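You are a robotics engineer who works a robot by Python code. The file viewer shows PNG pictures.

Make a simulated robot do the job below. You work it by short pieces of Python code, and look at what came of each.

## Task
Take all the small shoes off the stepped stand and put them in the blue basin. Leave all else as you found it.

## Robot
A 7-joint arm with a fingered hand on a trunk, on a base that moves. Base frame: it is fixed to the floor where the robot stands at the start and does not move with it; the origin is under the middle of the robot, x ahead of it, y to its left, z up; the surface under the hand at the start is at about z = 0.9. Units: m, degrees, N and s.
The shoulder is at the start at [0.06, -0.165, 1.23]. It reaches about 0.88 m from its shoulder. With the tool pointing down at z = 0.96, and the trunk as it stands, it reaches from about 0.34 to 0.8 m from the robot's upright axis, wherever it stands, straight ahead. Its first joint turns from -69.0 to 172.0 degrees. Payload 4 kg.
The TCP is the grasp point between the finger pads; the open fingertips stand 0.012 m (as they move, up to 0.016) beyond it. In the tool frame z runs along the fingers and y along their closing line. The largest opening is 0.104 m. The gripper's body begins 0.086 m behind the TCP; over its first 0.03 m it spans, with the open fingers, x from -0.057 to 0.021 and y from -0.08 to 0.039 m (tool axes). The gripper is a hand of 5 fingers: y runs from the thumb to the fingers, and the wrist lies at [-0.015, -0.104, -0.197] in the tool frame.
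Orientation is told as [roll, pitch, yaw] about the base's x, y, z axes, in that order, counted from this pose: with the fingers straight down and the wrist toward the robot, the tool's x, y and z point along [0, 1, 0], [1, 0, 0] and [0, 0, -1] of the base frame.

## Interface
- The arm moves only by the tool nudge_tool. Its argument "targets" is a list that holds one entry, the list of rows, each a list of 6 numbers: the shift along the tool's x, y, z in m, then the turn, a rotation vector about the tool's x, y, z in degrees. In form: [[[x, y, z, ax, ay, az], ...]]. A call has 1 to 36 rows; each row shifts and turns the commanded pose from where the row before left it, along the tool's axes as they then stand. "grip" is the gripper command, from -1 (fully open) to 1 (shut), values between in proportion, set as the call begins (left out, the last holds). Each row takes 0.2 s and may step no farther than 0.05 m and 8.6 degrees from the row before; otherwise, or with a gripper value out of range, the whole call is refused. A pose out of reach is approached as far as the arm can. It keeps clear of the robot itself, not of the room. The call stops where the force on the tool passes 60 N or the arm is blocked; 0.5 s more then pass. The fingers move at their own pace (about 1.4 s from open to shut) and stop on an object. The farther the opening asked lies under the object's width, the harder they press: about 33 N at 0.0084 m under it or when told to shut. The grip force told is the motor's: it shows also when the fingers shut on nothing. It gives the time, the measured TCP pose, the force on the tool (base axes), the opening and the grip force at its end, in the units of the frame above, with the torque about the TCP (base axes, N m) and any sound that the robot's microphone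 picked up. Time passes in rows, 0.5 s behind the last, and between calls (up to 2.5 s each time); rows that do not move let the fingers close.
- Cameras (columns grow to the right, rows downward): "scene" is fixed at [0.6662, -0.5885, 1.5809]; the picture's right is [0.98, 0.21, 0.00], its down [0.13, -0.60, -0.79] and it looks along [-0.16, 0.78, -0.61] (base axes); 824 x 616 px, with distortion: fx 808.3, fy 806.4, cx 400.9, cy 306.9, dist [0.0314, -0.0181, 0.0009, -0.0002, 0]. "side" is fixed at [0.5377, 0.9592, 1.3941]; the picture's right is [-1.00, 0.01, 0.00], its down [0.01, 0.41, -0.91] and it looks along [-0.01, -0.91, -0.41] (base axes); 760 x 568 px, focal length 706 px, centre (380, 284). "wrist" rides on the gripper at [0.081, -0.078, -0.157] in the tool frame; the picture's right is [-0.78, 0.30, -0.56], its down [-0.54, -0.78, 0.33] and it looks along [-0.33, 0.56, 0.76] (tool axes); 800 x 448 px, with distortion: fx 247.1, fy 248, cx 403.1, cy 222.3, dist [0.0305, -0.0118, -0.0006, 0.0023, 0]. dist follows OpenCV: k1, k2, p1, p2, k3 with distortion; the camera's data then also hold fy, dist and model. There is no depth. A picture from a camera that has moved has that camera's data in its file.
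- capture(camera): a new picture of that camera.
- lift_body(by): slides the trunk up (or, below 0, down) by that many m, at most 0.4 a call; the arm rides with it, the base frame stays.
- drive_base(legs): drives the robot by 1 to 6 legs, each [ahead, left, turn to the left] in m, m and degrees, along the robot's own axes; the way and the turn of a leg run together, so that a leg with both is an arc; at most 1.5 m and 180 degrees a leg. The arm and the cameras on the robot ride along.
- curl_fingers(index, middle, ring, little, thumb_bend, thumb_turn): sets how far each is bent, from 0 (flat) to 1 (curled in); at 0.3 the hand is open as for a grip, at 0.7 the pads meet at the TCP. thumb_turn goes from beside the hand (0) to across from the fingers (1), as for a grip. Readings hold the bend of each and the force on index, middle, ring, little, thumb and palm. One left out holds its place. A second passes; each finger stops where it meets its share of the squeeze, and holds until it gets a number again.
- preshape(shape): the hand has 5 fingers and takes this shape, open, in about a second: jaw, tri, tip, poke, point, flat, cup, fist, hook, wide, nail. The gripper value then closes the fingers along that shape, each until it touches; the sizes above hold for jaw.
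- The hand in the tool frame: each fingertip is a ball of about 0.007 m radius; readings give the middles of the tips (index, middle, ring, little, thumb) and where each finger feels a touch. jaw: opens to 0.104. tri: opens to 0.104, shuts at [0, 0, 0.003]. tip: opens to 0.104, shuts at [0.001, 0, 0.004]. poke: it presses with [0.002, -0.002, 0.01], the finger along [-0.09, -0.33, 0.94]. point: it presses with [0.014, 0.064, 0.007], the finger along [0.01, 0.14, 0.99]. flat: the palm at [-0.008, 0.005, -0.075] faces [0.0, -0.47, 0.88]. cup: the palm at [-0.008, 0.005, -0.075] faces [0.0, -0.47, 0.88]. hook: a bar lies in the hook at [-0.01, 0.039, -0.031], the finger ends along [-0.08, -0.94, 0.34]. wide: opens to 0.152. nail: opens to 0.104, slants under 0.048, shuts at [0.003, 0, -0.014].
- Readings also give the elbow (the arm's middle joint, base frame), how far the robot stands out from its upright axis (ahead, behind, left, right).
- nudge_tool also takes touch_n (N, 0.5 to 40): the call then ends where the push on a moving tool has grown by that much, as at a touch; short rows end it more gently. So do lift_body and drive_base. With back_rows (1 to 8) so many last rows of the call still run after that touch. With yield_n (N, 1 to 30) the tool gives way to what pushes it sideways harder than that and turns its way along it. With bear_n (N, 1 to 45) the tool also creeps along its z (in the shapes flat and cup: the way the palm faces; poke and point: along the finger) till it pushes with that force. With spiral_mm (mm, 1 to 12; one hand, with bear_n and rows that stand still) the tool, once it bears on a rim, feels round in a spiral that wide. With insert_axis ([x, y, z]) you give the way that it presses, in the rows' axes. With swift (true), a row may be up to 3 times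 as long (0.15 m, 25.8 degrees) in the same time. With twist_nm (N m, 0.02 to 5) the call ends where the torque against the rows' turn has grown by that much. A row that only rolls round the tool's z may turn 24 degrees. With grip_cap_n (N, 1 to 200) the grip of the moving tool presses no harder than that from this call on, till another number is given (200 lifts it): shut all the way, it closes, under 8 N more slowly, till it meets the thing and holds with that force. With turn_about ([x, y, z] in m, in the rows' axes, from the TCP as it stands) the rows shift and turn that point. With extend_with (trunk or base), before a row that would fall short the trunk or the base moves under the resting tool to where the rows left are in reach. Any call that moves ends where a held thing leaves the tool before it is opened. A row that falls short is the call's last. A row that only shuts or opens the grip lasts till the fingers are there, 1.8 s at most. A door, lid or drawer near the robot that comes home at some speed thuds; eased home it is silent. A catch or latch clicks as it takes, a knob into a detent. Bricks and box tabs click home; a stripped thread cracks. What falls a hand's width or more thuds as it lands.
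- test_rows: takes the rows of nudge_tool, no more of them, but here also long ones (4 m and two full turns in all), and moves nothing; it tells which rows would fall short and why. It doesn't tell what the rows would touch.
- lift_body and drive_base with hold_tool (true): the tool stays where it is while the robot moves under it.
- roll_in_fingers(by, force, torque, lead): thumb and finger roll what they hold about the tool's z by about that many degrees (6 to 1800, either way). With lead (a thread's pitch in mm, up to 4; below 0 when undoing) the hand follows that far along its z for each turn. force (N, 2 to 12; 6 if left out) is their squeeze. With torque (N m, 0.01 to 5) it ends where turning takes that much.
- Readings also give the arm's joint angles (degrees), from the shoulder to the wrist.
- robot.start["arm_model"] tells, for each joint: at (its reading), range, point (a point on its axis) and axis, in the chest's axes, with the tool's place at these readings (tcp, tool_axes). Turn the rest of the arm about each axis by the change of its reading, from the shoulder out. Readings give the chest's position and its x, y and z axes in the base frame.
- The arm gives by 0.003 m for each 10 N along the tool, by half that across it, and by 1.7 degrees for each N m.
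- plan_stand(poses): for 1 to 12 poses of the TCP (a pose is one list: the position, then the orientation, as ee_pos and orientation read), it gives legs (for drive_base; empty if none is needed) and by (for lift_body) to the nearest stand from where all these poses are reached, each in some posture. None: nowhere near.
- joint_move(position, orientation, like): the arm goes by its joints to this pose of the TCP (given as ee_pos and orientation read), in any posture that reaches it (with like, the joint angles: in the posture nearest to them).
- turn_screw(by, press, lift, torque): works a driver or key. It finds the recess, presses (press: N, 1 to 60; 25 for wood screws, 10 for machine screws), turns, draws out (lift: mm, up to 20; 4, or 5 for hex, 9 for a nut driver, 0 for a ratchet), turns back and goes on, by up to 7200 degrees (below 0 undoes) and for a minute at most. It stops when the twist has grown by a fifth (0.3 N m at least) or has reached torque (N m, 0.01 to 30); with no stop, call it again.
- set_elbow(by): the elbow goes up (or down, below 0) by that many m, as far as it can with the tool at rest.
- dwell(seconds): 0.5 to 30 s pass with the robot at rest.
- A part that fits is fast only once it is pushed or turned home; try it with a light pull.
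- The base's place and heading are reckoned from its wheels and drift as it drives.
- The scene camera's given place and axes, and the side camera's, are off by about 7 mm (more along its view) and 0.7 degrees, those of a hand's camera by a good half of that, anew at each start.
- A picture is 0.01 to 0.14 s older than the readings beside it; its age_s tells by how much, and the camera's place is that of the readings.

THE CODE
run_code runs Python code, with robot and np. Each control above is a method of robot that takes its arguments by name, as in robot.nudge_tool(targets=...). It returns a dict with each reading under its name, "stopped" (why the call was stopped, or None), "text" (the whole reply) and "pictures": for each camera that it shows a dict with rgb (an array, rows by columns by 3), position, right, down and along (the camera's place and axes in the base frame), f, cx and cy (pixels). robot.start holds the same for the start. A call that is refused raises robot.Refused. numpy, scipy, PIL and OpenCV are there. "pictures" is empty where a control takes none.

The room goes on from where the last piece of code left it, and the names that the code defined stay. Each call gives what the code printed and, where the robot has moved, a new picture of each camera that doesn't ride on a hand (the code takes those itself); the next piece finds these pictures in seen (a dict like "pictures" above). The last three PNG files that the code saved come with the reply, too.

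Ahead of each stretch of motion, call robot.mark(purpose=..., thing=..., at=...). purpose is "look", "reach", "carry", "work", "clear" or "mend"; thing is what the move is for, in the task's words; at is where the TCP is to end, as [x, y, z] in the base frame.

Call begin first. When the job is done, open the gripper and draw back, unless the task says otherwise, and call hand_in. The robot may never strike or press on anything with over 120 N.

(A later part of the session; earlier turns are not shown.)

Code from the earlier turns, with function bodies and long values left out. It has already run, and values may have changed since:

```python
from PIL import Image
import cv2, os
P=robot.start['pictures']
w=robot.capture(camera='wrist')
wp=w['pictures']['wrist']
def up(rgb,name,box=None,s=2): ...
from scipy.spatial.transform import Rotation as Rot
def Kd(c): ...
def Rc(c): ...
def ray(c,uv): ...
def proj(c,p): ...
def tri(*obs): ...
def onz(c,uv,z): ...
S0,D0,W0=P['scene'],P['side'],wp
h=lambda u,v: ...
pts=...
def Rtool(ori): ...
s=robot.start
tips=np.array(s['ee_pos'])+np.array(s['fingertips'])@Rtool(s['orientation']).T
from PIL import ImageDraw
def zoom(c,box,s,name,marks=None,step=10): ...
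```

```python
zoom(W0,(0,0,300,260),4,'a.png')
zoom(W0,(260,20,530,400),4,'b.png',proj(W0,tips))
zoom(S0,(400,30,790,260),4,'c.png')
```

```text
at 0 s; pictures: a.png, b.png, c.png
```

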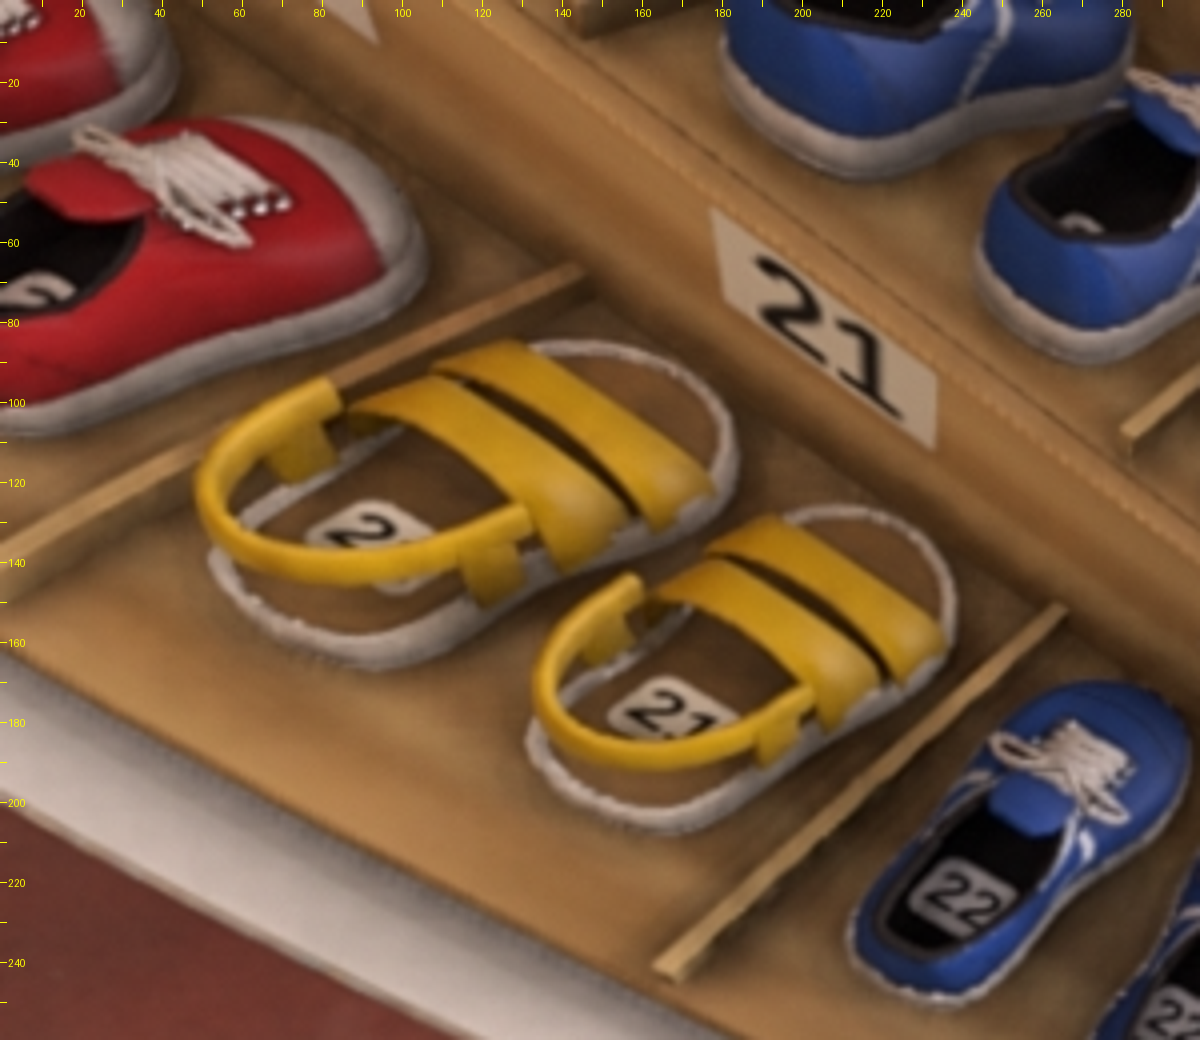

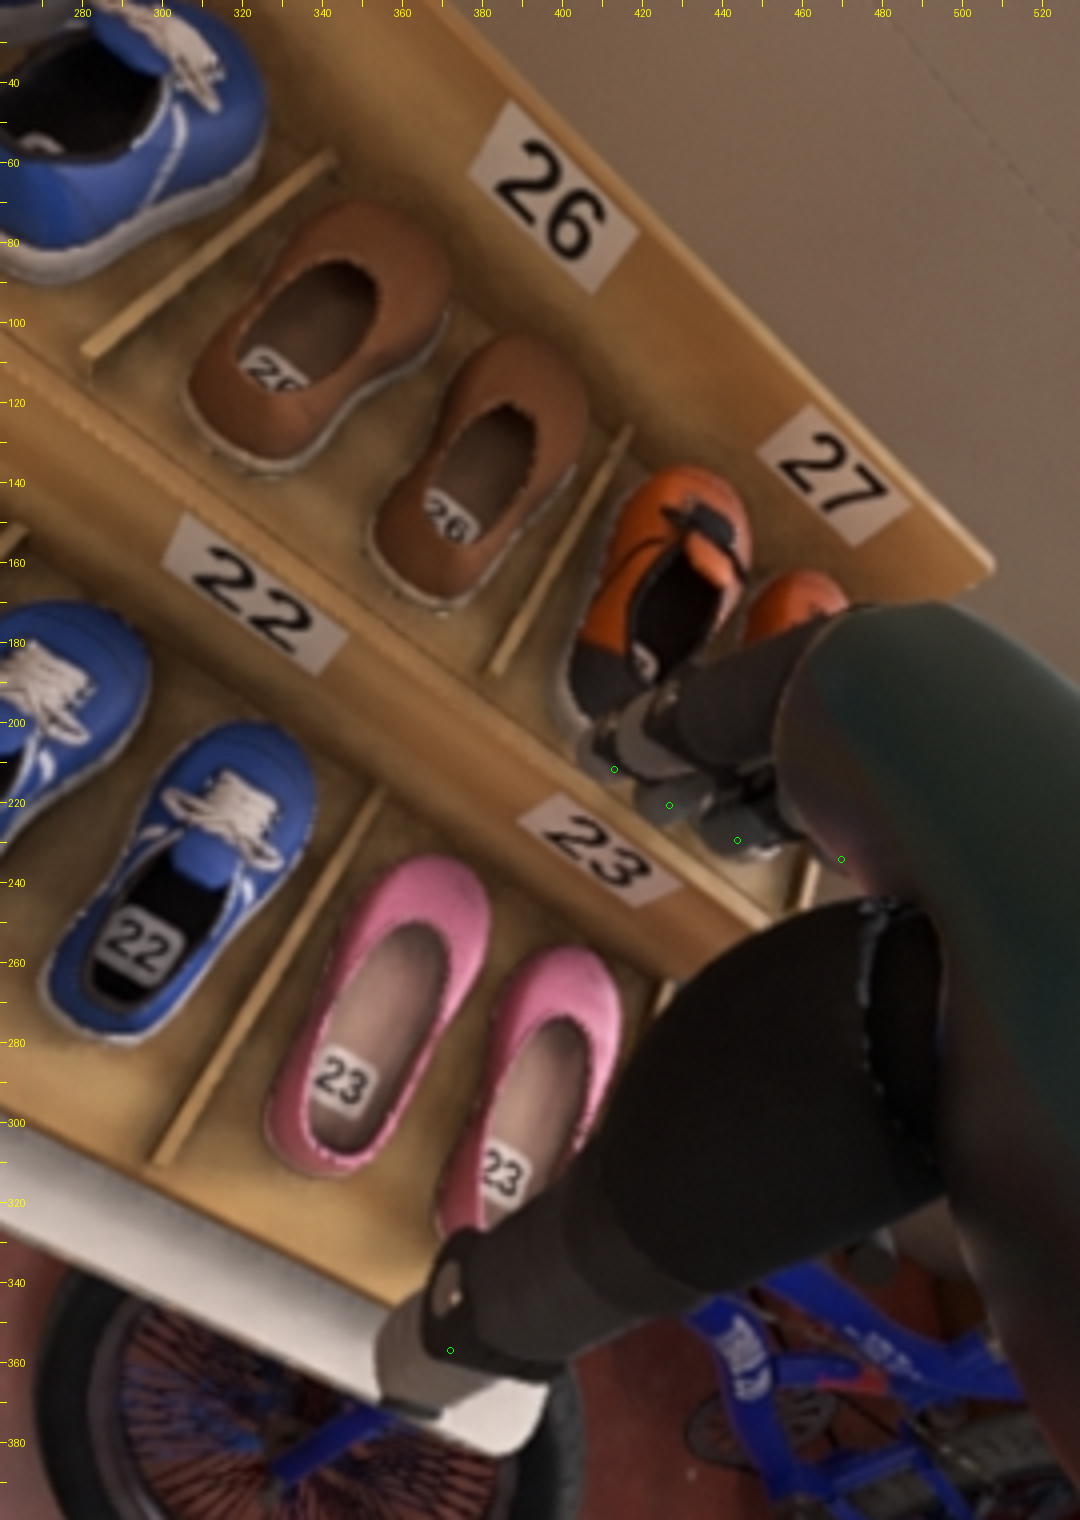

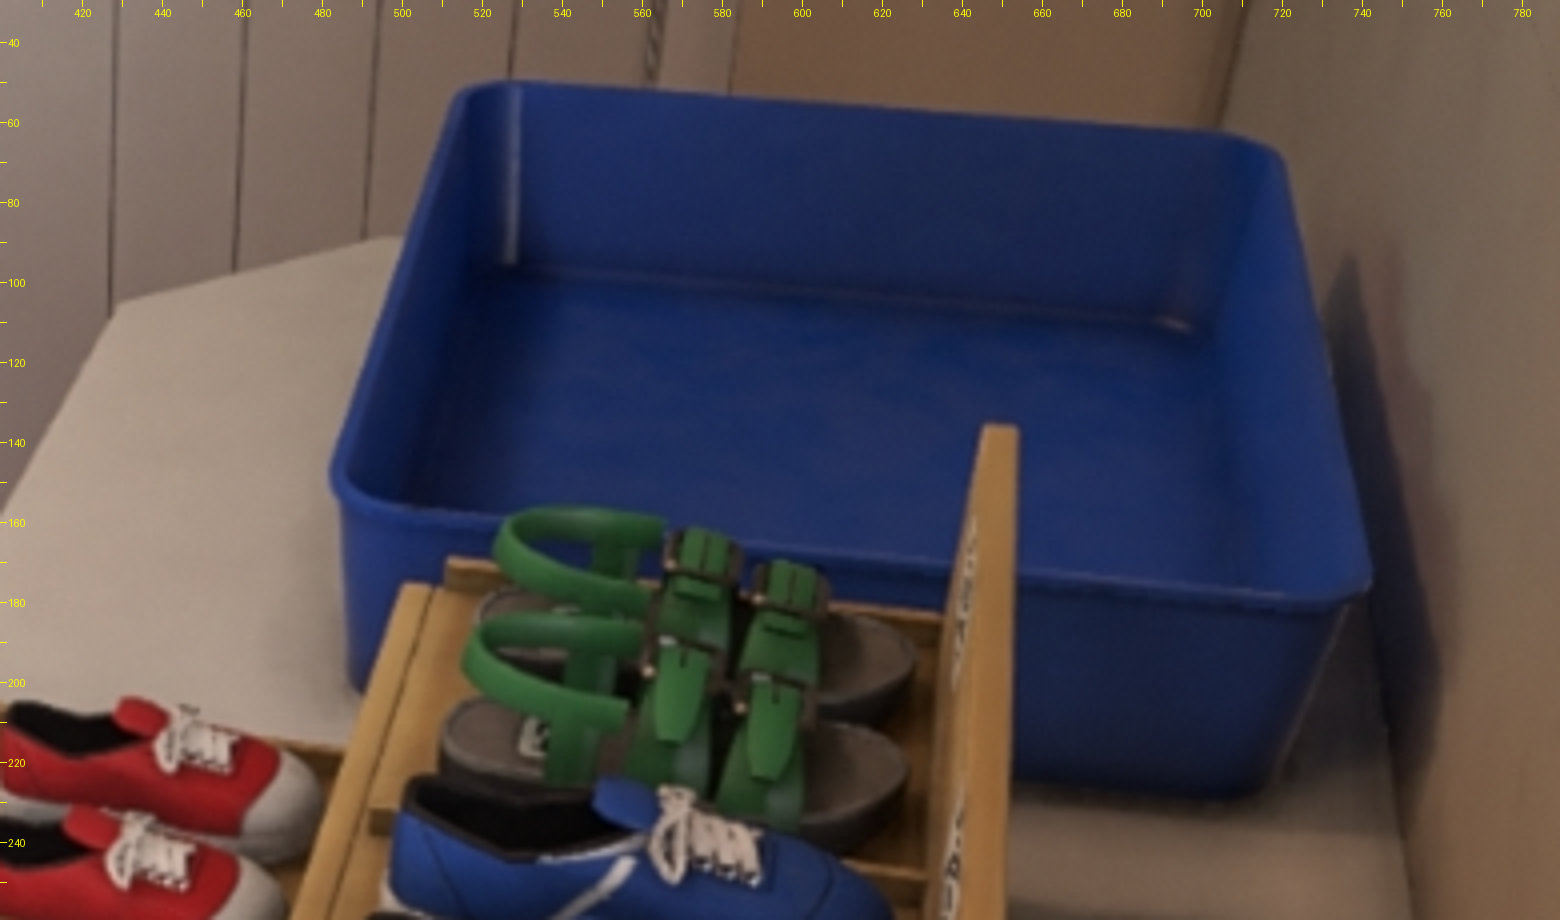

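```python
from scipy.optimize import least_squares
def zp(X,Y,o,s): return (X/s+o[0]-.5,Y/s+o[1]-.5)
Sa=lambda X,Y:zp(X,Y,(160,180),3.5); Sb=lambda X,Y:zp(X,Y,(380,120),3); Dc=lambda X,Y:zp(X,Y,(280,100),3)
Wa=lambda X,Y:zp(X,Y,(0,0),4); Wb=lambda X,Y:zp(X,Y,(260,20),4)
def corr(c,p):
    c=dict(c); R=Rc(c)@Rot.from_rotvec(np.radians(p[3:6])).as_matrix().T
    c['position']=np.array(c['position'])+p[:3]; c['right'],c['down'],c['along']=R; return c
# stand params
names=['x0','y0','yaw','pitch','zl','zu','xu','xr','zr','xb','zb','tb','ye']
x0=np.array([0.407,0.495,-2.4,0.171,0.933,1.018,0.195,0.175,1.006,0.375,1.093,0.012,0.003])
def st(q,a,b,z):
    t=np.radians(q['yaw']); return np.array([q['x0']+a*np.cos(t)-b*np.sin(t),q['y0']+a*np.sin(t)+b*np.cos(t),z])
obs=[]
def add(f,**k):
    for c,uv in k.items(): obs.append((c,f,uv,1.0))
L=lambda i:(lambda q:st(q,0,-i*q['pitch'],q['zl'])); U=lambda i:(lambda q:st(q,q['xu'],-i*q['pitch'],q['zu']))
add(L(4),S=Sa(104,1362),D=Dc(554,452)); add(L(3),S=Sa(355,899),D=Dc(580,575),W=Wb(160,1158)); add(L(2),S=Sa(539,558),D=Dc(616,746),W=Wa(667,970))
add(L(1),S=Sa(679,297),D=Dc(668,988)); add(L(0),S=Sa(791,88),D=Dc(745,1341))
add(U(0),S=Sb(396,149),D=Dc(57,1097)); add(U(1),S=Sb(338,337),D=Dc(122,771)); add(U(2),S=Sb(266,569),D=Dc(165,564),W=Wb(90,353)); add(U(3),D=Dc(195,421),W=Wb(495,671)); add(U(4),S=Sb(30,1310),D=Dc(217,308))
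add(lambda q:st(q,q['xr'],q['ye'],q['zr']),S=Sb(363,168),D=Dc(111,1135))
add(lambda q:st(q,q['xr']+q['tb'],q['ye'],q['zr']),S=Sb(381,169),D=Dc(78,1135))
add(lambda q:st(q,q['xr'],-4*q['pitch']-q['ye'],q['zr']),S=Sa(744,1345),D=Dc(244,329))
add(lambda q:st(q,q['xr']+q['tb'],-4*q['pitch']-q['ye'],q['zr']),S=Sa(787,1350),D=Dc(224,329))
add(lambda q:st(q,q['xb'],q['ye'],q['zb']),S=Sb(797,49),D=h(130,776))
add(lambda q:st(q,q['xb']+q['tb'],q['ye'],q['zb']),S=Sb(823,50),D=h(106,772))
add(lambda q:st(q,q['xb'],-4*q['pitch']-q['ye'],q['zb']),S=Sb(749,1294),D=h(491,321),W=Wb(988,573))
add(lambda q:st(q,q['xb']+q['tb'],-4*q['pitch']-q['ye'],q['zb']),S=Sb(794,1300),D=h(475,320))
add(lambda q:st(q,q['xr'],-1*q['pitch'],q['zl']),W=Wa(577,266),D=Dc(178,980))
add(lambda q:st(q,q['xr'],-2*q['pitch'],q['zl']),W=Wa(1058,607),D=Dc(210,746))
add(lambda q:st(q,q['xr'],-3*q['pitch'],q['zl']),W=Wb(381,791),D=Dc(232,575))
add(lambda q:st(q,q['xb'],-2*q['pitch'],q['zu']),W=Wb(330,153),S=Sb(738,635))
add(lambda q:st(q,q['xb'],-3*q['pitch'],q['zu']),W=Wb(630,428),S=Sb(720,972))
add(lambda q:tips[4],S=Sa(106,312),D=Dc(684,137),W=Wb(425,1365))
add(lambda q:tips[3],S=Sa(467,395)); add(lambda q:tips[2],S=Sa(500,425)); add(lambda q:tips[0],D=Dc(439,144),W=Wb(606,755))
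def res(x,show=False):
    q=dict(zip(names,x[:13])); C={'S':corr(S0,x[13:19]),'D':corr(D0,x[19:25]),'W':corr(W0,x[25:31])}
    r=[]
    for c,f,uv,w_ in obs:
        e=proj(C[c],f(q))[0]-uv; r+=list(e*w_)
        if show: print(c,f(q),e.round(1))
    r+=list(x[13:16]/.005)+list(x[16:19]/.5)+list(x[19:22]/.005)+list(x[22:25]/.5)+list(x[25:28]/.003)+list(x[28:31]/.3)
    return np.array(r)
sol=least_squares(res,np.r_[x0,np.zeros(18)],loss='soft_l1',x_scale='jac')
res(sol.x,True); Q=dict(zip(names,sol.x[:13])); print(Q); print(sol.x[13:].reshape(3,6))
cS,cD,cW=sol.x[13:].reshape(3,6)
S=corr(S0,cS);D=corr(D0,cD);W=corr(W0,cW)
```

```text
S [ 0.3785 -0.1928  0.9305] [0.3 0.5]
D [ 0.3785 -0.1928  0.9305] [-0.7  0.1]
S [ 0.3853 -0.0201  0.9305] [-0.  0.]
D [ 0.3853 -0.0201  0.9305] [-0.3  1. ]
W [ 0.3853 -0.0201  0.9305] [0.1 1. ]
S [0.3922 0.1527 0.9305] [-0.2 -0.1]
D [0.3922 0.1527 0.9305] [-0.1  0.1]
W [0.3922 0.1527 0.9305] [-0.6  0.2]
S [0.399  0.3255 0.9305] [ 0.  -0.4]
D [0.399  0.3255 0.9305] [-0.3 -1.4]
S [0.4058 0.4982 0.9305] [-0.1 -0.2]
D [0.4058 0.4982 0.9305] [0.1 0.7]
S [0.5997 0.4906 1.0175] [-0.2  0.8]
D [0.5997 0.4906 1.0175] [ 0.  -0.9]
S [0.5929 0.3178 1.0175] [ 0.2 -1.5]
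D [0.5929 0.3178 1.0175] [0.2 0.6]
S [0.586  0.145  1.0175] [-0.1 -1.4]
D [0.586  0.145  1.0175] [-0.   0.2]
W [0.586  0.145  1.0175] [-0.9  0.4]
D [ 0.5792 -0.0277  1.0175] [-0.1 -0.9]
W [ 0.5792 -0.0277  1.0175] [-0.3  0.1]
S [ 0.5724 -0.2005  1.0175] [0.9 0.1]
D [ 0.5724 -0.2005  1.0175] [-0.1  0.8]
S [0.5839 0.4936 1.0056] [-0.2 -0.4]
D [0.5839 0.4936 1.0056] [1.7 0.1]
S [0.5947 0.4932 1.0056] [1.  0.1]
D [0.5947 0.4932 1.0056] [-0.4 -0. ]
S [ 0.5564 -0.2023  1.0056] [-0.8 -0.4]
D [ 0.5564 -0.2023  1.0056] [ 0.4 -0.1]
S [ 0.5672 -0.2027  1.0056] [-0.5  1. ]
D [ 0.5672 -0.2027  1.0056] [ 0.8 -0.1]
S [0.7777 0.486  1.0922] [-0.2 -0.1]
D [0.7777 0.486  1.0922] [ 1.  -0.5]
S [0.7885 0.4855 1.0922] [-0.7  0.4]
D [0.7885 0.4855 1.0922] [-0.7  1.4]
S [ 0.7501 -0.21    1.0922] [-0.6 -1.5]
D [ 0.7501 -0.21    1.0922] [-0.5 -0.3]
W [ 0.7501 -0.21    1.0922] [0.1 0.6]
S [ 0.761  -0.2104  1.0922] [-0.  -0.2]
D [ 0.761  -0.2104  1.0922] [1.1 0.2]
W [0.577  0.3184 0.9305] [0.3 0.1]
D [0.577  0.3184 0.9305] [-0.4 -0.1]
W [0.5701 0.1457 0.9305] [ 1.  -0.1]
D [0.5701 0.1457 0.9305] [-0.6 -0.5]
W [ 0.5633 -0.0271  0.9305] [ 1.  -2.5]
D [ 0.5633 -0.0271  0.9305] [-0.4  0.7]
W [0.7639 0.138  1.0175] [ 0.7 -0.7]
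S [0.7639 0.138  1.0175] [1.3 1.1]
W [ 0.7571 -0.0348  1.0175] [-0.4 -0.5]
S [ 0.7571 -0.0348  1.0175] [1.2 1.4]
S [ 0.3433 -0.0302  1.1557] [-1.  0.]
D [ 0.3433 -0.0302  1.1557] [ 0.9 -0.7]
W [ 0.3433 -0.0302  1.1557] [ 0.5 -0.9]
S [ 0.4603 -0.0732  1.1764] [0.3 1.2]
S [ 0.4623 -0.0577  1.1583] [ 0.2 -0.8]
D [ 0.4608 -0.0231  1.1547] [-0.2 -0.1]
W [ 0.4608 -0.0231  1.1547] [-1.   1.6]
{'x0': np.float64(0.4058229620801525), 'y0': np.float64(0.4982215740294665), 'yaw': np.float64(-2.263058034374235), 'pitch': np.float64(0.17290105246192425), 'zl': np.float64(0.930495718030526), 'zu': np.float64(1.0174595992073552), 'xu': np.float64(0.19401453595004153), 'xr': np.float64(0.17812023691287499), 'zr': np.float64(1.00557828803208), 'xb': np.float64(0.37202207662721853), 'zb': np.float64(1.0921769680163573), 'tb': np.float64(0.010841526657851333), 'ye': np.float64(0.0024412700779992184)}
[[-0.0013 -0.004   0.0042  0.0589 -0.0386  0.2078]
 [-0.0027 -0.0011 -0.002   0.3269 -0.566   0.0607]
 [ 0.0028 -0.0047 -0.0038 -0.0923 -0.0638 -0.0239]]
at 0 s; pictures: none, as the robot has not moved
```

```python
def rect(c,z,xr,yr,ppm=2000,grid=True):
    xs=np.arange(xr[1],xr[0],-1/ppm); ys=np.arange(yr[1],yr[0],-1/ppm)
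    Y,X=np.meshgrid(ys,xs); pts=np.stack([X,Y,np.full_like(X,z)],-1).reshape(-1,3)
    q=(pts-c['position'])@Rc(c).T; K,d=Kd(c)
    a=q[:,0]/q[:,2];b=q[:,1]/q[:,2];r2=a*a+b*b;k=1+d[0]*r2+d[1]*r2**2
    u=K[0,0]*(a*k+2*d[2]*a*b+d[3]*(r2+2*a*a))+K[0,2]; v=K[1,1]*(b*k+d[2]*(r2+2*b*b)+2*d[3]*a*b)+K[1,2]
    bad=(q[:,2]<=0)|(r2>5); u[bad]=-10
    im=cv2.remap(np.ascontiguousarray(c['rgb']),u.reshape(X.shape).astype(np.float32),v.reshape(X.shape).astype(np.float32),cv2.INTER_CUBIC)
    im=Image.fromarray(im); dr=ImageDraw.Draw(im,'RGBA')
    if grid:
        for x in np.arange(np.ceil(xr[0]/.02)*.02,xr[1],.02):
            dr.line([(0,(xr[1]-x)*ppm),(im.width,(xr[1]-x)*ppm)],fill=(255,255,255,50)); dr.text((2,(xr[1]-x)*ppm-5),'%.2f'%x,fill=(255,255,0))
        for y in np.arange(np.ceil(yr[0]/.02)*.02,yr[1],.02):
            dr.line([((yr[1]-y)*ppm,0),((yr[1]-y)*ppm,im.height)],fill=(255,255,255,50)); dr.text(((yr[1]-y)*ppm-10,2),'%.2f'%y,fill=(255,255,0))
    return im
def vstack(ims,name):
    W_=max(i.width for i in ims);H=sum(i.height for i in ims);o=Image.new('RGB',(W_,H));y=0
    for i in ims:o.paste(i,(0,y));y+=i.height
    o.save(name)
def hstack(ims,name):
    W_=sum(i.width for i in ims);H=max(i.height for i in ims);o=Image.new('RGB',(W_,H));y=0
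    for i in ims:o.paste(i,(y,0));y+=i.width
    o.save(name)
vstack([rect(c,0.928,(0.37,0.61),(-0.24,0.54)) for c in (W,S,D)],'a.png')
vstack([rect(c,1.016,(0.55,0.80),(-0.24,0.54)) for c in (W,S,D)],'b.png')
# basin rim
Sc=lambda X,Y:zp(X,Y,(400,30),4)
for z in (0.98,1.0,1.02,1.04):
    print(z,[onz(S,Sc(*p),z)[:2] for p in [(470,508),(1020,568),(1300,594)]],[onz(D,uv,z)[:2] for uv in [(5,542.5),(330,541.5),(365,566)]])
print('floor',[onz(S,Sc(*p),0.903) for p in [(512,264),(1180,325),(1240,797),(1020,778),(355,690)]])
```

```text
0.98 [array([0.5996, 0.6103]), array([0.8151, 0.6039]), array([0.9196, 0.6043])] [array([0.8283, 0.5334]), array([0.5728, 0.5382]), array([0.5453, 0.5634])]
1.0 [array([0.6017, 0.5705]), array([0.8101, 0.5643]), array([0.9112, 0.5648])] [array([0.8141, 0.554 ]), array([0.571 , 0.5585]), array([0.5448, 0.5826])]
1.02 [array([0.6039, 0.5308]), array([0.8052, 0.5248]), array([0.9027, 0.5252])] [array([0.7999, 0.5747]), array([0.5692, 0.5789]), array([0.5443, 0.6017])]
1.04 [array([0.606, 0.491]), array([0.8002, 0.4852]), array([0.8943, 0.4857])] [array([0.7856, 0.5953]), array([0.5673, 0.5993]), array([0.5438, 0.6209])]
floor [array([0.5851, 1.046 , 0.903 ]), array([0.9207, 1.038 , 0.903 ]), array([0.9127, 0.578 , 0.903 ]), array([0.8286, 0.5746, 0.903 ]), array([0.5608, 0.5883, 0.903 ])]
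at 0 s; pictures: a.png, b.png
```

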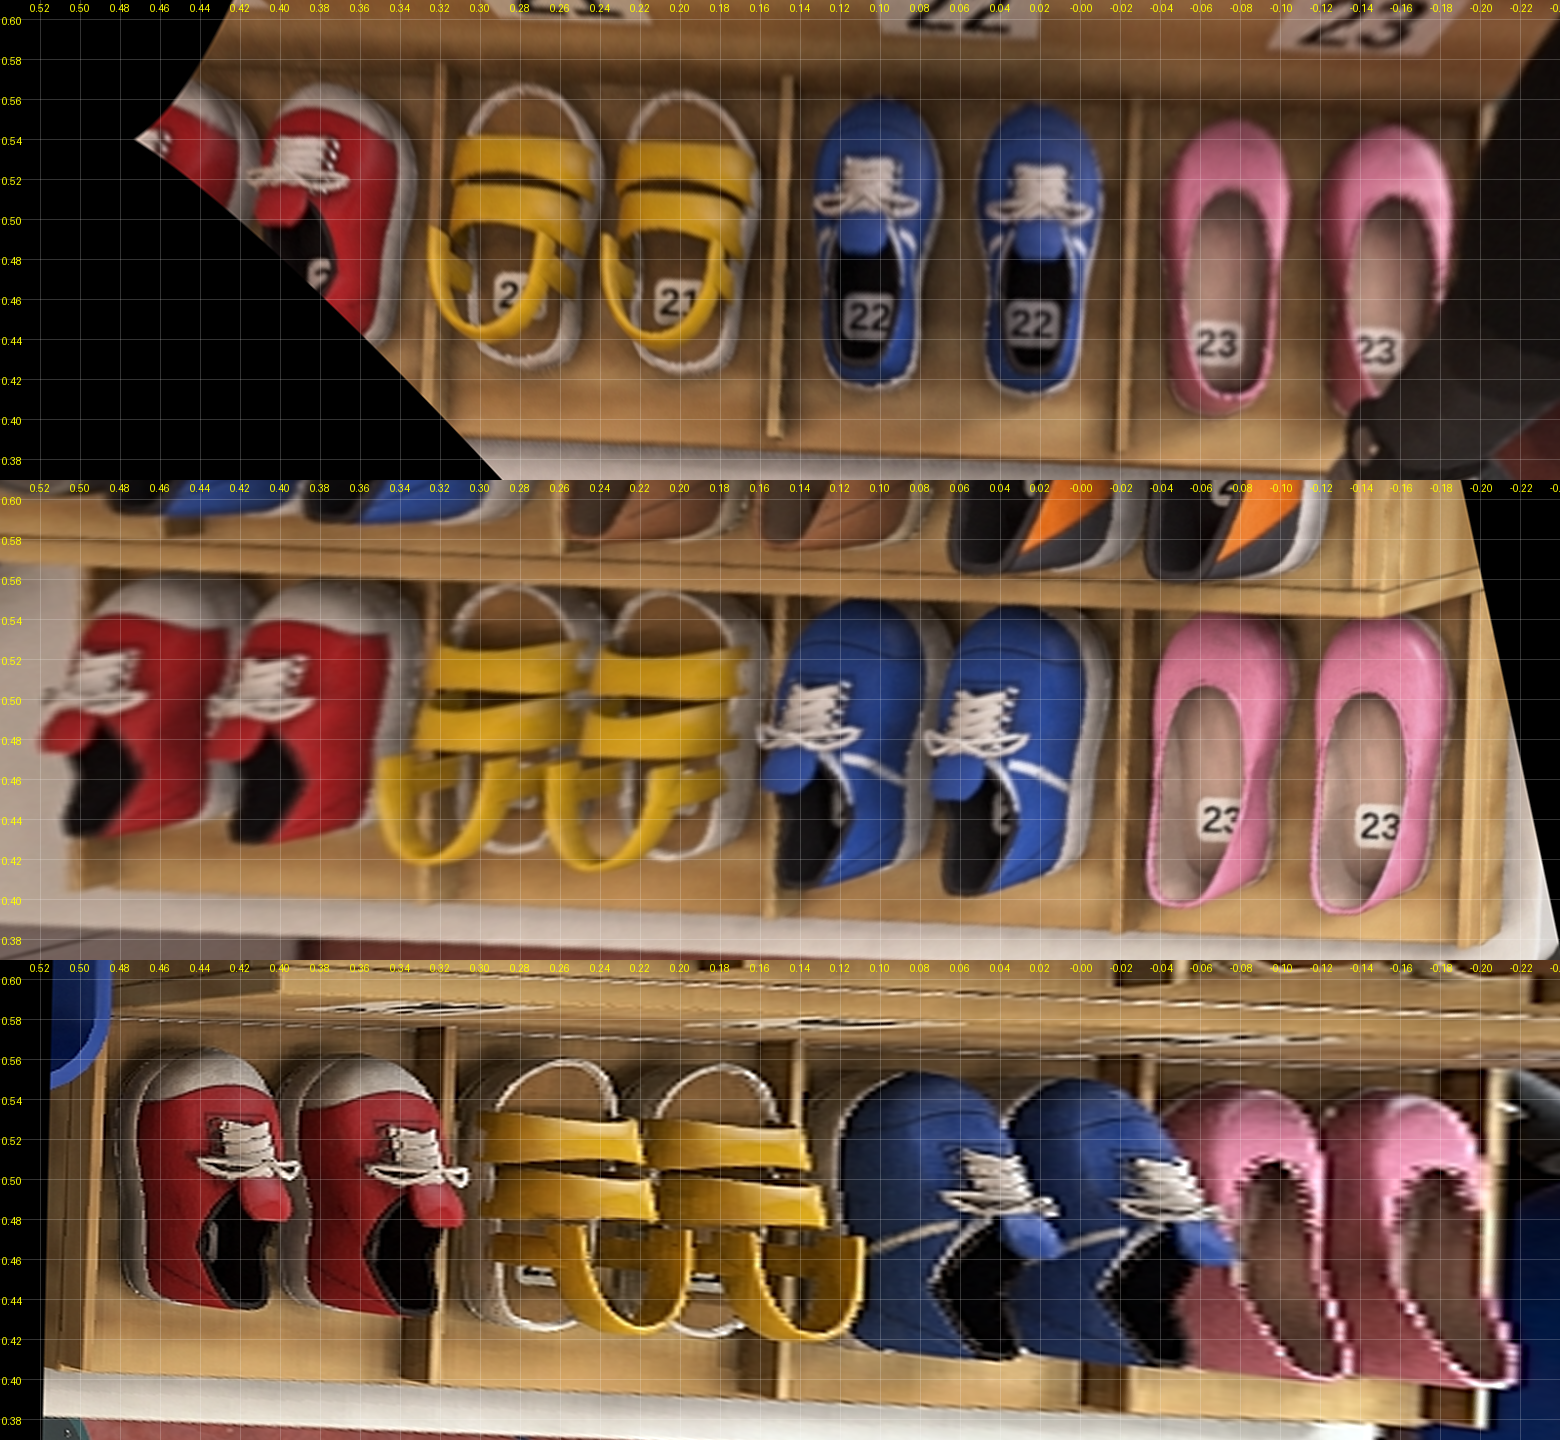

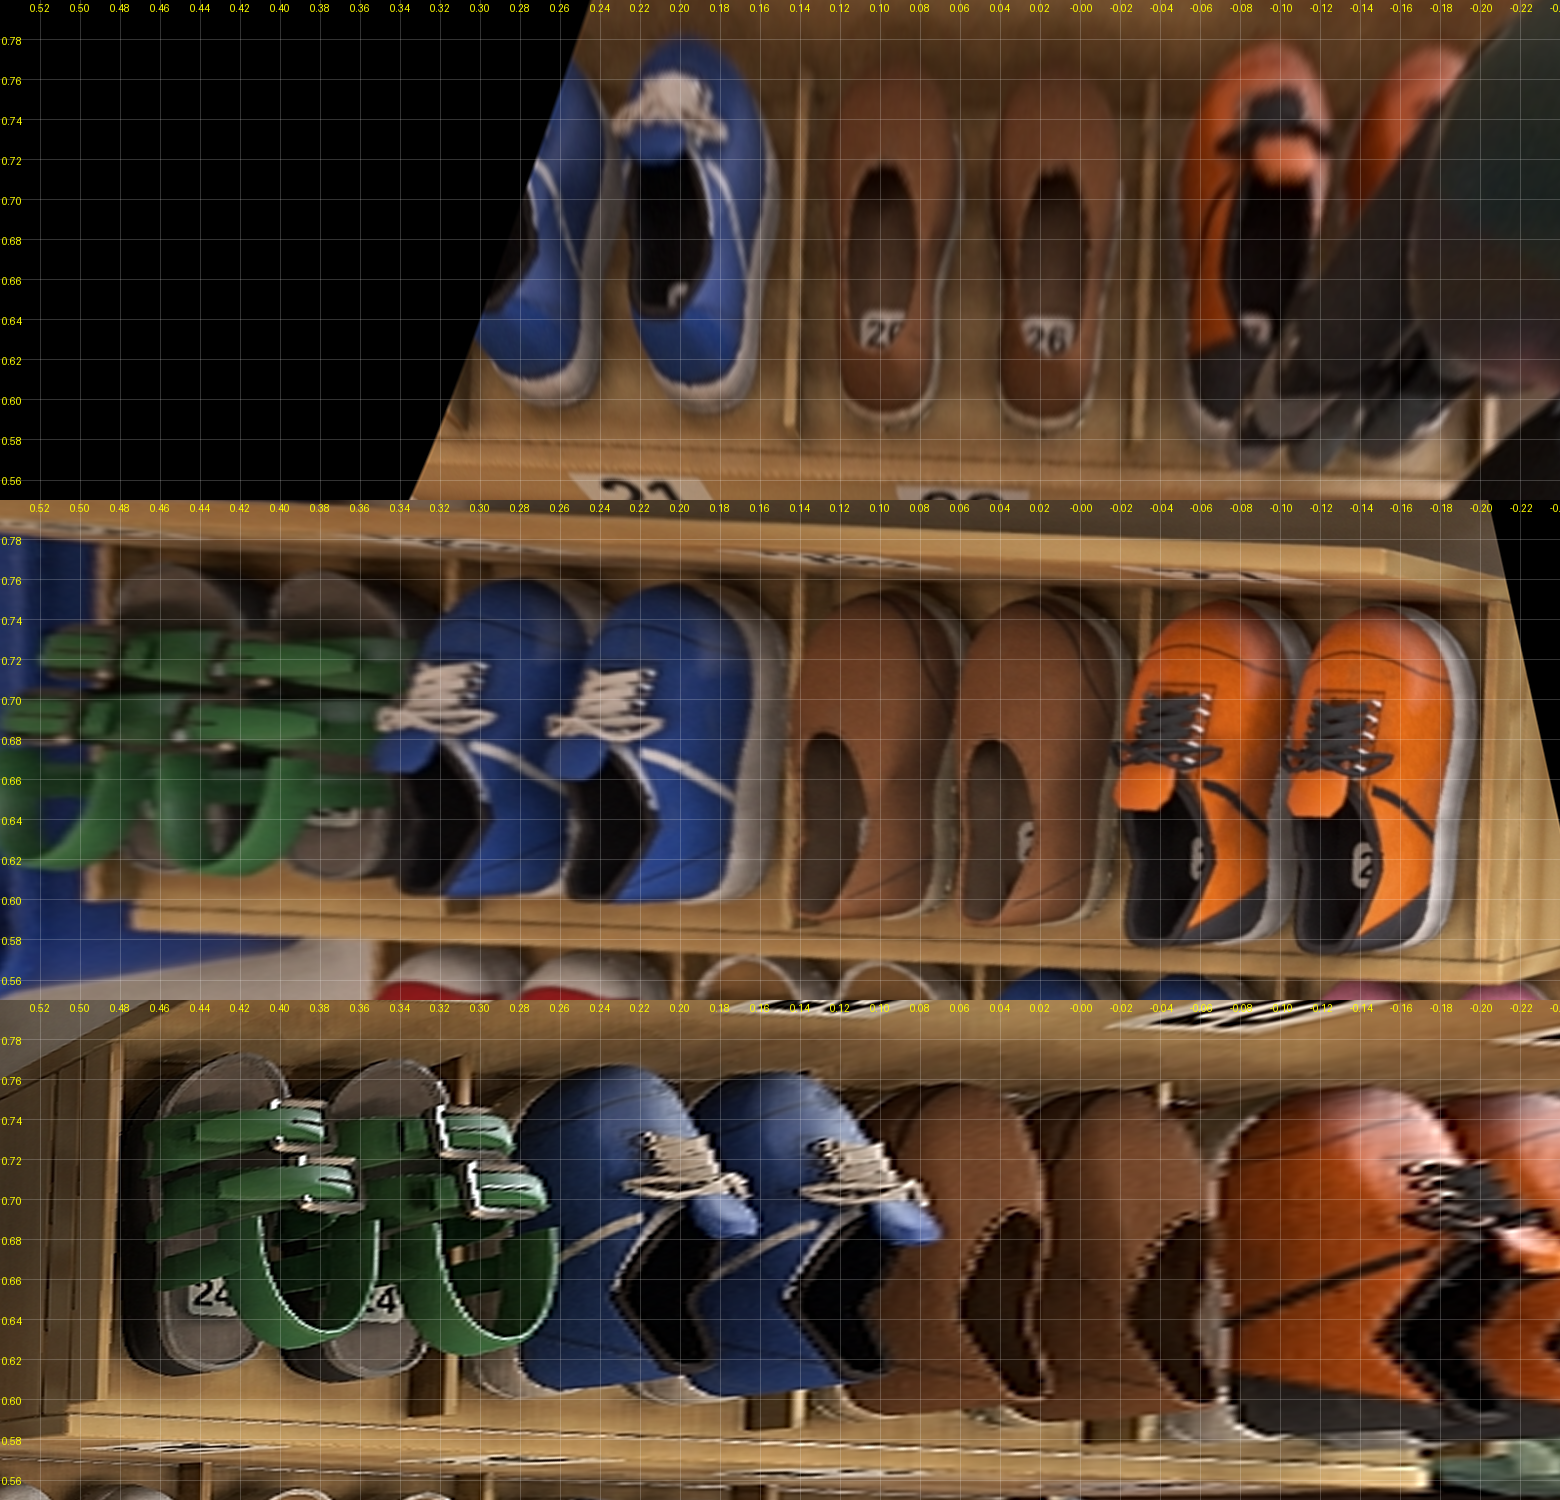

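```python
zr=1.002
print('rim',[onz(S,Sc(*p),zr)[:2] for p in [(330,480),(455,95),(500,81),(1230,132),(1284,155),(1372,575),(1320,597),(400,508)]])
print('table',[onz(S,uv,0.9)[:2] for uv in [(160,592),(300,335),(428,105),(495,89),(752,255),(815,600)]])
# shoe features
F={'pinkR heel':[(S,Sa(243,1203)),(D,Dc(520,447))],'pinkL heel':[(S,Sa(356,985)),(D,Dc(529,501)),(W,Wb(330,1167))],
'pinkL throat':[(S,Sa(700,1062)),(D,Dc(329,525)),(W,Wb(422,922))],
'b22R heel':[(S,Sa(483,752)),(D,Dc(533,562)),(W,Wb(115,1012))],'b22L heel':[(S,Sa(563,595)),(D,Dc(545,634)),(W,Wa(905,965))],
'redR heel':[(S,Sa(797,198)),(D,Dc(578,998))],'redL heel':[(S,Sa(844,101)),(D,Dc(601,1156))],
'yelR heel':[(S,Sa(665,428)),(D,Dc(548,733)),(W,Wa(578,738))],'yelL heel':[(S,Sa(724,308)),(D,Dc(564,836)),(W,Wa(245,548))],
'grnR heel':[(S,Sb(412,212)),(D,h(585,690))],'grnL heel':[(S,Sb(434,129)),(D,h(560,780))],
'b25R heel':[(S,Sb(333,430)),(D,h(636,552)),(W,Wa(1050,225))],'b25L heel':[(S,Sb(364,324)),(D,h(620,612))],
'brnR heel':[(S,Sb(233,727)),(D,h(668,466)),(W,Wb(442,545))],'brnL heel':[(S,Sb(276,587)),(D,h(657,505)),(W,Wb(268,393))],
'orgR heel':[(S,Sb(94,1093)),(D,h(692,377))],'orgL heel':[(S,Sb(159,895)),(D,h(686,408))],
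}
def tostand(p):
    t=np.radians(Q['yaw']); d=np.array(p[:2])-[Q['x0'],Q['y0']]
    return np.array([d[0]*np.cos(t)+d[1]*np.sin(t),-d[0]*np.sin(t)+d[1]*np.cos(t),p[2]])
for k,o in F.items():
    p,e=tri(*o); s_=tostand(p); i=np.floor(-s_[1]/Q['pitch']); print(k,p,np.round(e,4),s_,round(s_[1]+(i+.5)*Q['pitch'],4))
AM=robot.start['arm_model']; q0=np.array(AM['at']); AX=np.array(AM['axis']);AX/=np.linalg.norm(AX,axis=1)[:,None]; PT=np.array(AM['point']); RG=np.array(AM['range'])
def rod(a,t):
    K=np.array([[0,-a[2],a[1]],[a[2],0,-a[0]],[-a[1],a[0],0]]); return np.eye(3)+np.sin(t)*K+(1-np.cos(t))*K@K
def fk(q):
    R=np.eye(3);t=np.zeros(3);pts=[];axs=[]
    for i in range(7):
        pts.append(R@PT[i]+t); axs.append(R@AX[i])
        r=rod(AX[i],np.radians(q[i]-q0[i])); t=t+R@(PT[i]-r@PT[i]); R=R@r
    return R@np.array(AM['tcp'])+t,R@np.array(AM['tool_axes']).T,np.array(pts),np.array(axs)
print(fk(q0)[:2]); print(fk([90,0,0,2,0,0,0])[2])
```

```text
rim [array([0.5453, 0.5791]), array([0.55  , 1.0132]), array([0.5702, 1.0374]), array([0.9226, 1.0396]), array([0.9453, 1.0138]), array([0.938 , 0.5818]), array([0.9173, 0.5599]), array([0.5752, 0.5608])]
table [array([ 0.3483, -0.2033]), array([0.3598, 0.1914]), array([0.3888, 0.9614]), array([0.5137, 1.0735]), array([0.9698, 0.5187]), array([ 0.9533, -0.0804])]
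pinkR heel [ 0.4027 -0.1504  0.9507] [0.0004 0.0004] [ 0.0225 -0.6483  0.9507] -0.0431
pinkL heel [ 0.4053 -0.0706  0.9511] [0.001  0.0011 0.0019] [ 0.0219 -0.5684  0.9511] 0.0368
pinkL throat [ 0.5103 -0.0681  0.9399] [0.0006 0.0018 0.0014] [ 0.1267 -0.5617  0.9399] 0.0434
b22R heel [0.4154 0.0222 0.9599] [0.0008 0.0008 0.0008] [ 0.0283 -0.4753  0.9599] -0.0431
b22L heel [0.4176 0.1017 0.9598] [0.0009 0.0006 0.0014] [ 0.0274 -0.3957  0.9598] 0.0365
redR heel [0.4385 0.3684 0.9564] [0.0004 0.0004] [ 0.0378 -0.1284  0.9564] -0.042
redL heel [0.4416 0.4481 0.9568] [0.0001 0.0001] [ 0.0377 -0.0486  0.9568] 0.0378
yelR heel [0.429  0.1973 0.9628] [0.0005 0.0008 0.001 ] [ 0.0351 -0.2998  0.9628] -0.0405
yelL heel [0.4318 0.2755 0.9627] [0.0005 0.0004 0.0008] [ 0.0347 -0.2216  0.9627] 0.0378
grnR heel [0.6164 0.3607 1.0568] [0.0009 0.0009] [ 0.2158 -0.1291  1.0568] -0.0426
grnL heel [0.6189 0.4403 1.0573] [0.0006 0.0006] [ 0.2152 -0.0495  1.0573] 0.037
b25R heel [0.6035 0.1874 1.0535] [0.0011 0.001  0.0007] [ 0.2098 -0.3028  1.0535] -0.0434
b25L heel [0.6064 0.269  1.0533] [0.0005 0.0005] [ 0.2094 -0.2211  1.0533] 0.0382
brnR heel [0.5917 0.0175 1.0443] [0.0011 0.0003 0.0012] [ 0.2047 -0.473   1.0443] -0.0407
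brnL heel [0.5957 0.093  1.0461] [0.0017 0.0011 0.0015] [ 0.2057 -0.3974  1.0461] 0.0348
orgR heel [ 0.58   -0.1555  1.0571] [0. 0.] [ 0.1999 -0.6463  1.0571] -0.0412
orgL heel [ 0.583  -0.0757  1.0565] [0.0008 0.0008] [ 0.1997 -0.5665  1.0565] 0.0386
(array([ 0.3988, -0.0255, -0.0697]), array([[-0.0001,  1.    ,  0.0037],
       [ 1.    ,  0.0001, -0.0028],
       [-0.0028,  0.0037, -1.    ]]))
[[ 0.0571 -0.0926  0.0002]
 [ 0.0571 -0.1626  0.0004]
 [ 0.1591 -0.1626  0.0006]
 [ 0.397  -0.1626  0.0212]
 [ 0.5001 -0.1626  0.0051]
 [ 0.7176 -0.1626  0.0131]
 [ 0.7725 -0.1626  0.0151]]
at 0 s; pictures: none, as the robot has not moved
```

```python
def ik(p,R,q,it=60,reg=0.0):
    q=np.array(q,float)
    for _ in range(it):
        pp,RR,pts,axs=fk(q)
        e=np.r_[p-pp,0.3*Rot.from_matrix(R@RR.T).as_rotvec()]
        J=np.vstack([np.cross(axs,pp-pts).T,0.3*axs.T])
        mid=RG.mean(1);half=(RG[:,1]-RG[:,0])/2;u=(q-mid)/half
        g=-reg*u**5/ (half/100)
        Ji=J.T@np.linalg.inv(J@J.T+1e-4*np.eye(6))
        dq=np.degrees(Ji@e)+(np.eye(7)-Ji@J)@g
        m=np.abs(dq).max()
        if m>15:dq*=15/m
        q=np.clip(q+dq,RG[:,0],RG[:,1])
        if m<0.02:break
    pp,RR,pts,axs=fk(q)
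    return q,np.linalg.norm(np.r_[p-pp,0.3*Rot.from_matrix(R@RR.T).as_rotvec()]),pts
def inchest(p,ori,b,zc):
    Rb=Rot.from_euler('z',b[2],degrees=True).as_matrix()
    return Rb.T@(np.array(p)-[b[0]+.003,b[1],zc]),Rb.T@Rtool(ori)
def ev(p,ori,b,zc,qi=(60,30,-40,90,40,-40,0)):
    pc,Rc_=inchest(p,ori,b,zc); q,e,pts=ik(pc,Rc_,qi,reg=8)
    mar=np.minimum(q-RG[:,0],RG[:,1]-q)
    return q.round(0),round(e,4),mar.min().round(0),(pts[3][2]+zc).round(2)
for b,zc in [((0.2,0.70,0),1.33),((0.2,0.72,0),1.41),((0.2,0.62,25),1.33),((0.22,0.55,0),1.33),((0.2,0.42,30),1.33)]:
    print(b,zc)
    for p,o in [((0.675,0.44,1.035),88),((0.675,0.44,1.15),88),((0.66,0.185,1.035),88),((0.49,0.44,0.95),88),((0.48,0.195,0.95),88),((0.65,0.01,1.035),88),((0.65,-0.16,1.035),88),((0.46,-0.15,0.95),88),((0.82,0.97,0.94),90),((0.64,0.97,0.94),90),((0.82,0.8,0.94),90),((0.82,0.65,0.94),90),((0.64,0.65,0.94),90),((0.85,0.96,0.94),0)]:
        print('  ',p,o,*ev(p,[0,0,o],b,zc))
print(robot.plan_stand(poses=[[0.675,0.44,1.035,0,0,88],[0.82,0.97,0.94,0,0,90],[0.66,0.185,1.035,0,0,88]])['text'])
```

```text
(0.2, 0.7, 0) 1.33
   (0.675, 0.44, 1.035) 88 [ 48.  66. -51.  93. 109. -76. -70.] 0.0 39.0 1.24
   (0.675, 0.44, 1.15) 88 [ 64.  68. -54.  96. 115. -85. -62.] 0.0 30.0 1.28
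   (0.66, 0.185, 1.035) 88 [  58.   67.  -55.   46.  113.  -99. -111.] 0.0 16.0 1.26
   (0.49, 0.44, 0.95) 88 [ 15.  91. -53. 120. 115. -42. -83.] 0.0 24.0 1.33
   (0.48, 0.195, 0.95) 88 [  24.   95.  -66.   79.  143.  -69. -128.] 0.0 21.0 1.34
   (0.65, 0.01, 1.035) 88 [  82.   58.  -37.    2.   60. -112. -145.] 0.0964 0.0 1.32
   (0.65, -0.16, 1.035) 88 [  74.   68.  -26.   20.   54. -115. -149.] 0.2279 0.0 1.31
   (0.46, -0.15, 0.95) 88 [  55.   73.  -17.   12.   56. -113. -167.] 0.1863 2.0 1.29
   (0.82, 0.97, 0.94) 90 [ 66. -18. -68.  19.  88. -58. -64.] 0.0479 5.0 1.21
   (0.64, 0.97, 0.94) 90 [ 56.  -1. -80.  75.  67. -55. -21.] 0.0 22.0 1.15
   (0.82, 0.8, 0.94) 90 [ 63.   5. -68.  44.  91. -64. -64.] 0.0 28.0 1.18
   (0.82, 0.65, 0.94) 90 [ 60.  23. -63.  54.  95. -70. -72.] 0.0 45.0 1.18
   (0.64, 0.65, 0.94) 90 [ 45.  46. -66. 104.  85. -59. -46.] 0.0 40.0 1.16
   (0.85, 0.96, 0.94) 0 [ 65. -23. -76.  19.  26. -56.  62.] 0.0922 0.0 1.21
(0.2, 0.72, 0) 1.41
   (0.675, 0.44, 1.035) 88 [ 39.  62. -50.  85. 107. -72. -80.] 0.0 43.0 1.29
   (0.675, 0.44, 1.15) 88 [ 51.  68. -51.  93. 112. -80. -71.] 0.0 35.0 1.33
   (0.66, 0.185, 1.035) 88 [  56.   56.  -51.   23.  104.  -99. -126.] 0.0001 16.0 1.31
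   (0.49, 0.44, 0.95) 88 [  6.  82. -50. 108. 114. -42. -92.] 0.0 36.0 1.35
   (0.48, 0.195, 0.95) 88 [  -9.   78.  -24.   63.  129.  -75. -130.] 0.0 35.0 1.33
   (0.65, 0.01, 1.035) 88 [  74.   57.  -37.    2.   65. -111. -148.] 0.1362 0.0 1.37
   (0.65, -0.16, 1.035) 88 [  56.   67.  -21.   20.   66. -107. -148.] 0.2431 8.0 1.35
   (0.46, -0.15, 0.95) 88 [  60.   68.  -25.    2.   57. -110. -172.] 0.2351 0.0 1.36
   (0.82, 0.97, 0.94) 90 [ 59. -17. -69.  20.  88. -52. -70.] 0.054 6.0 1.25
   (0.64, 0.97, 0.94) 90 [ 48.  -1. -79.  68.  65. -50. -31.] 0.0 22.0 1.19
   (0.82, 0.8, 0.94) 90 [ 59.  -1. -64.  27.  92. -61. -80.] 0.0001 22.0 1.24
   (0.82, 0.65, 0.94) 90 [ 55.  17. -60.  38.  94. -68. -86.] 0.0 36.0 1.23
   (0.64, 0.65, 0.94) 90 [ 38.  44. -65.  94.  85. -55. -57.] 0.0 50.0 1.21
   (0.85, 0.96, 0.94) 0 [ 57. -23. -58.  13.   3. -48.  61.] 0.1047 0.0 1.25
(0.2, 0.62, 25) 1.33
   (0.675, 0.44, 1.035) 88 [ 40. 101. -65. 111. 130. -47. -76.] 0.0 33.0 1.37
   (0.675, 0.44, 1.15) 88 [ 55. 106. -60. 113. 130. -63. -64.] 0.0 31.0 1.38
   (0.66, 0.185, 1.035) 88 [  75.  108. -101.   74.  139.  -78. -111.] 0.0 25.0 1.35
   (0.49, 0.44, 0.95) 88 [-15. 115. -59. 133.  49.  15.  -8.] 0.0 11.0 1.45
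   (0.48, 0.195, 0.95) 88 [  86.  131. -123.   95.  130.  -68. -121.] 0.0 16.0 1.34
   (0.65, 0.01, 1.035) 88 [  53.   89. -111.   18.  158. -103. -145.] 0.0631 6.0 1.31
   (0.65, -0.16, 1.035) 88 [  63.   91. -147.    9.  164.  -98. -158.] 0.2143 0.0 1.31
   (0.46, -0.15, 0.95) 88 [ 109.  108. -139.   12.  147. -107. -161.] 0.1761 8.0 1.29
   (0.82, 0.97, 0.94) 90 [ 68.  -4. -59.  16.  86. -55. -61.] 0.0004 14.0 1.22
   (0.64, 0.97, 0.94) 90 [ 53.  14. -69.  80.  59. -56.  -9.] 0.0 37.0 1.14
   (0.82, 0.8, 0.94) 90 [ 55.  31. -59.  64.  85. -59. -47.] 0.0 54.0 1.17
   (0.82, 0.65, 0.94) 90 [ 46.  49. -52.  75.  94. -61. -57.] 0.0 54.0 1.18
   (0.64, 0.65, 0.94) 90 [ 28.  66. -53. 115.  78. -46. -29.] 0.0 29.0 1.2
   (0.85, 0.96, 0.94) 0 [ 62.  -8. -55.  32.  10. -67.  67.] 0.0001 15.0 1.18
(0.22, 0.55, 0) 1.33
   (0.675, 0.44, 1.035) 88 [ 53.  55. -59. 108.  96. -68. -46.] 0.0 36.0 1.21
   (0.675, 0.44, 1.15) 88 [ 68.  57. -59. 110. 105. -76. -38.] 0.0 34.0 1.26
   (0.66, 0.185, 1.035) 88 [ 38.  75. -43.  87. 116. -81. -86.] 0.0 34.0 1.26
   (0.49, 0.44, 0.95) 88 [ 23.  72. -60. 135.  74. -47. -37.] 0.0 9.0 1.22
   (0.48, 0.195, 0.95) 88 [  30.  100.  -74.  111.  134.  -47. -109.] 0.0 30.0 1.37
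   (0.65, 0.01, 1.035) 88 [  54.   71.  -53.   46.  114. -101. -114.] 0.0 14.0 1.27
   (0.65, -0.16, 1.035) 88 [  83.   60.  -34.    2.   56. -112. -148.] 0.102 0.0 1.32
   (0.46, -0.15, 0.95) 88 [  29.   71.  -14.   16.   86. -111. -153.] 0.0343 4.0 1.24
   (0.82, 0.97, 0.94) 90 [ 64. -18. -71.  17.  79. -52. -51.] 0.235 5.0 1.2
   (0.64, 0.97, 0.94) 90 [ 60. -23. -86.  41.  75. -48. -26.] 0.0879 0.0 1.18
   (0.82, 0.8, 0.94) 90 [ 68. -23. -66.  10.  91. -59. -71.] 0.0028 0.0 1.23
   (0.82, 0.65, 0.94) 90 [ 62.   9. -69.  53.  90. -63. -59.] 0.0 32.0 1.18
   (0.64, 0.65, 0.94) 90 [ 48.  26. -72. 101.  69. -60. -26.] 0.0 43.0 1.13
   (0.85, 0.96, 0.94) 0 [ 62. -23. -56.  17.   0. -66.  68.] 0.323 0.0 1.2
(0.2, 0.42, 30) 1.33
   (0.675, 0.44, 1.035) 88 [ 31.  78. -43. 120.  91. -50. -27.] 0.0 24.0 1.27
   (0.675, 0.44, 1.15) 88 [ 43.  80. -36. 122. 101. -65. -21.] 0.0 22.0 1.29
   (0.66, 0.185, 1.035) 88 [ 67. 113. -94. 108. 133. -53. -86.] 0.0 31.0 1.37
   (0.49, 0.44, 0.95) 88 [  3.  78. -50. 143.  38. -38.  11.] 0.0001 1.0 1.25
   (0.48, 0.195, 0.95) 88 [ -5. 116. -82. 128.  44.  26. -10.] 0.0 16.0 1.46
   (0.65, 0.01, 1.035) 88 [  86.  118. -106.   81.  133.  -79. -107.] 0.0 29.0 1.34
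   (0.65, -0.16, 1.035) 88 [ 157.  102. -130.   10.   84. -113. -140.] 0.0049 2.0 1.28
   (0.46, -0.15, 0.95) 88 [ -23.   92. -107.   54.   49.   90.   -6.] 0.0 25.0 1.33
   (0.82, 0.97, 0.94) 90 [ 69. -19. -61.   2.  82. -47. -55.] 0.1409 0.0 1.23
   (0.64, 0.97, 0.94) 90 [ 67. -20. -69.  17.  74. -44. -32.] 0.022 3.0 1.21
   (0.82, 0.8, 0.94) 90 [ 70.  -3. -54.  10.  84. -54. -62.] 0.0014 8.0 1.23
   (0.82, 0.65, 0.94) 90 [ 55.  30. -58.  62.  83. -58. -44.] 0.0 53.0 1.17
   (0.64, 0.65, 0.94) 90 [ 42.  39. -60. 103.  59. -56.  -9.] 0.0 41.0 1.13
   (0.85, 0.96, 0.94) 0 [ 72. -23. -31.   2. -15. -57.  73.] 0.1275 0.0 1.25
legs: [[0.375, 0.675, 0.0]]
by: 0.0
at 0 s; pictures: scene, side
```

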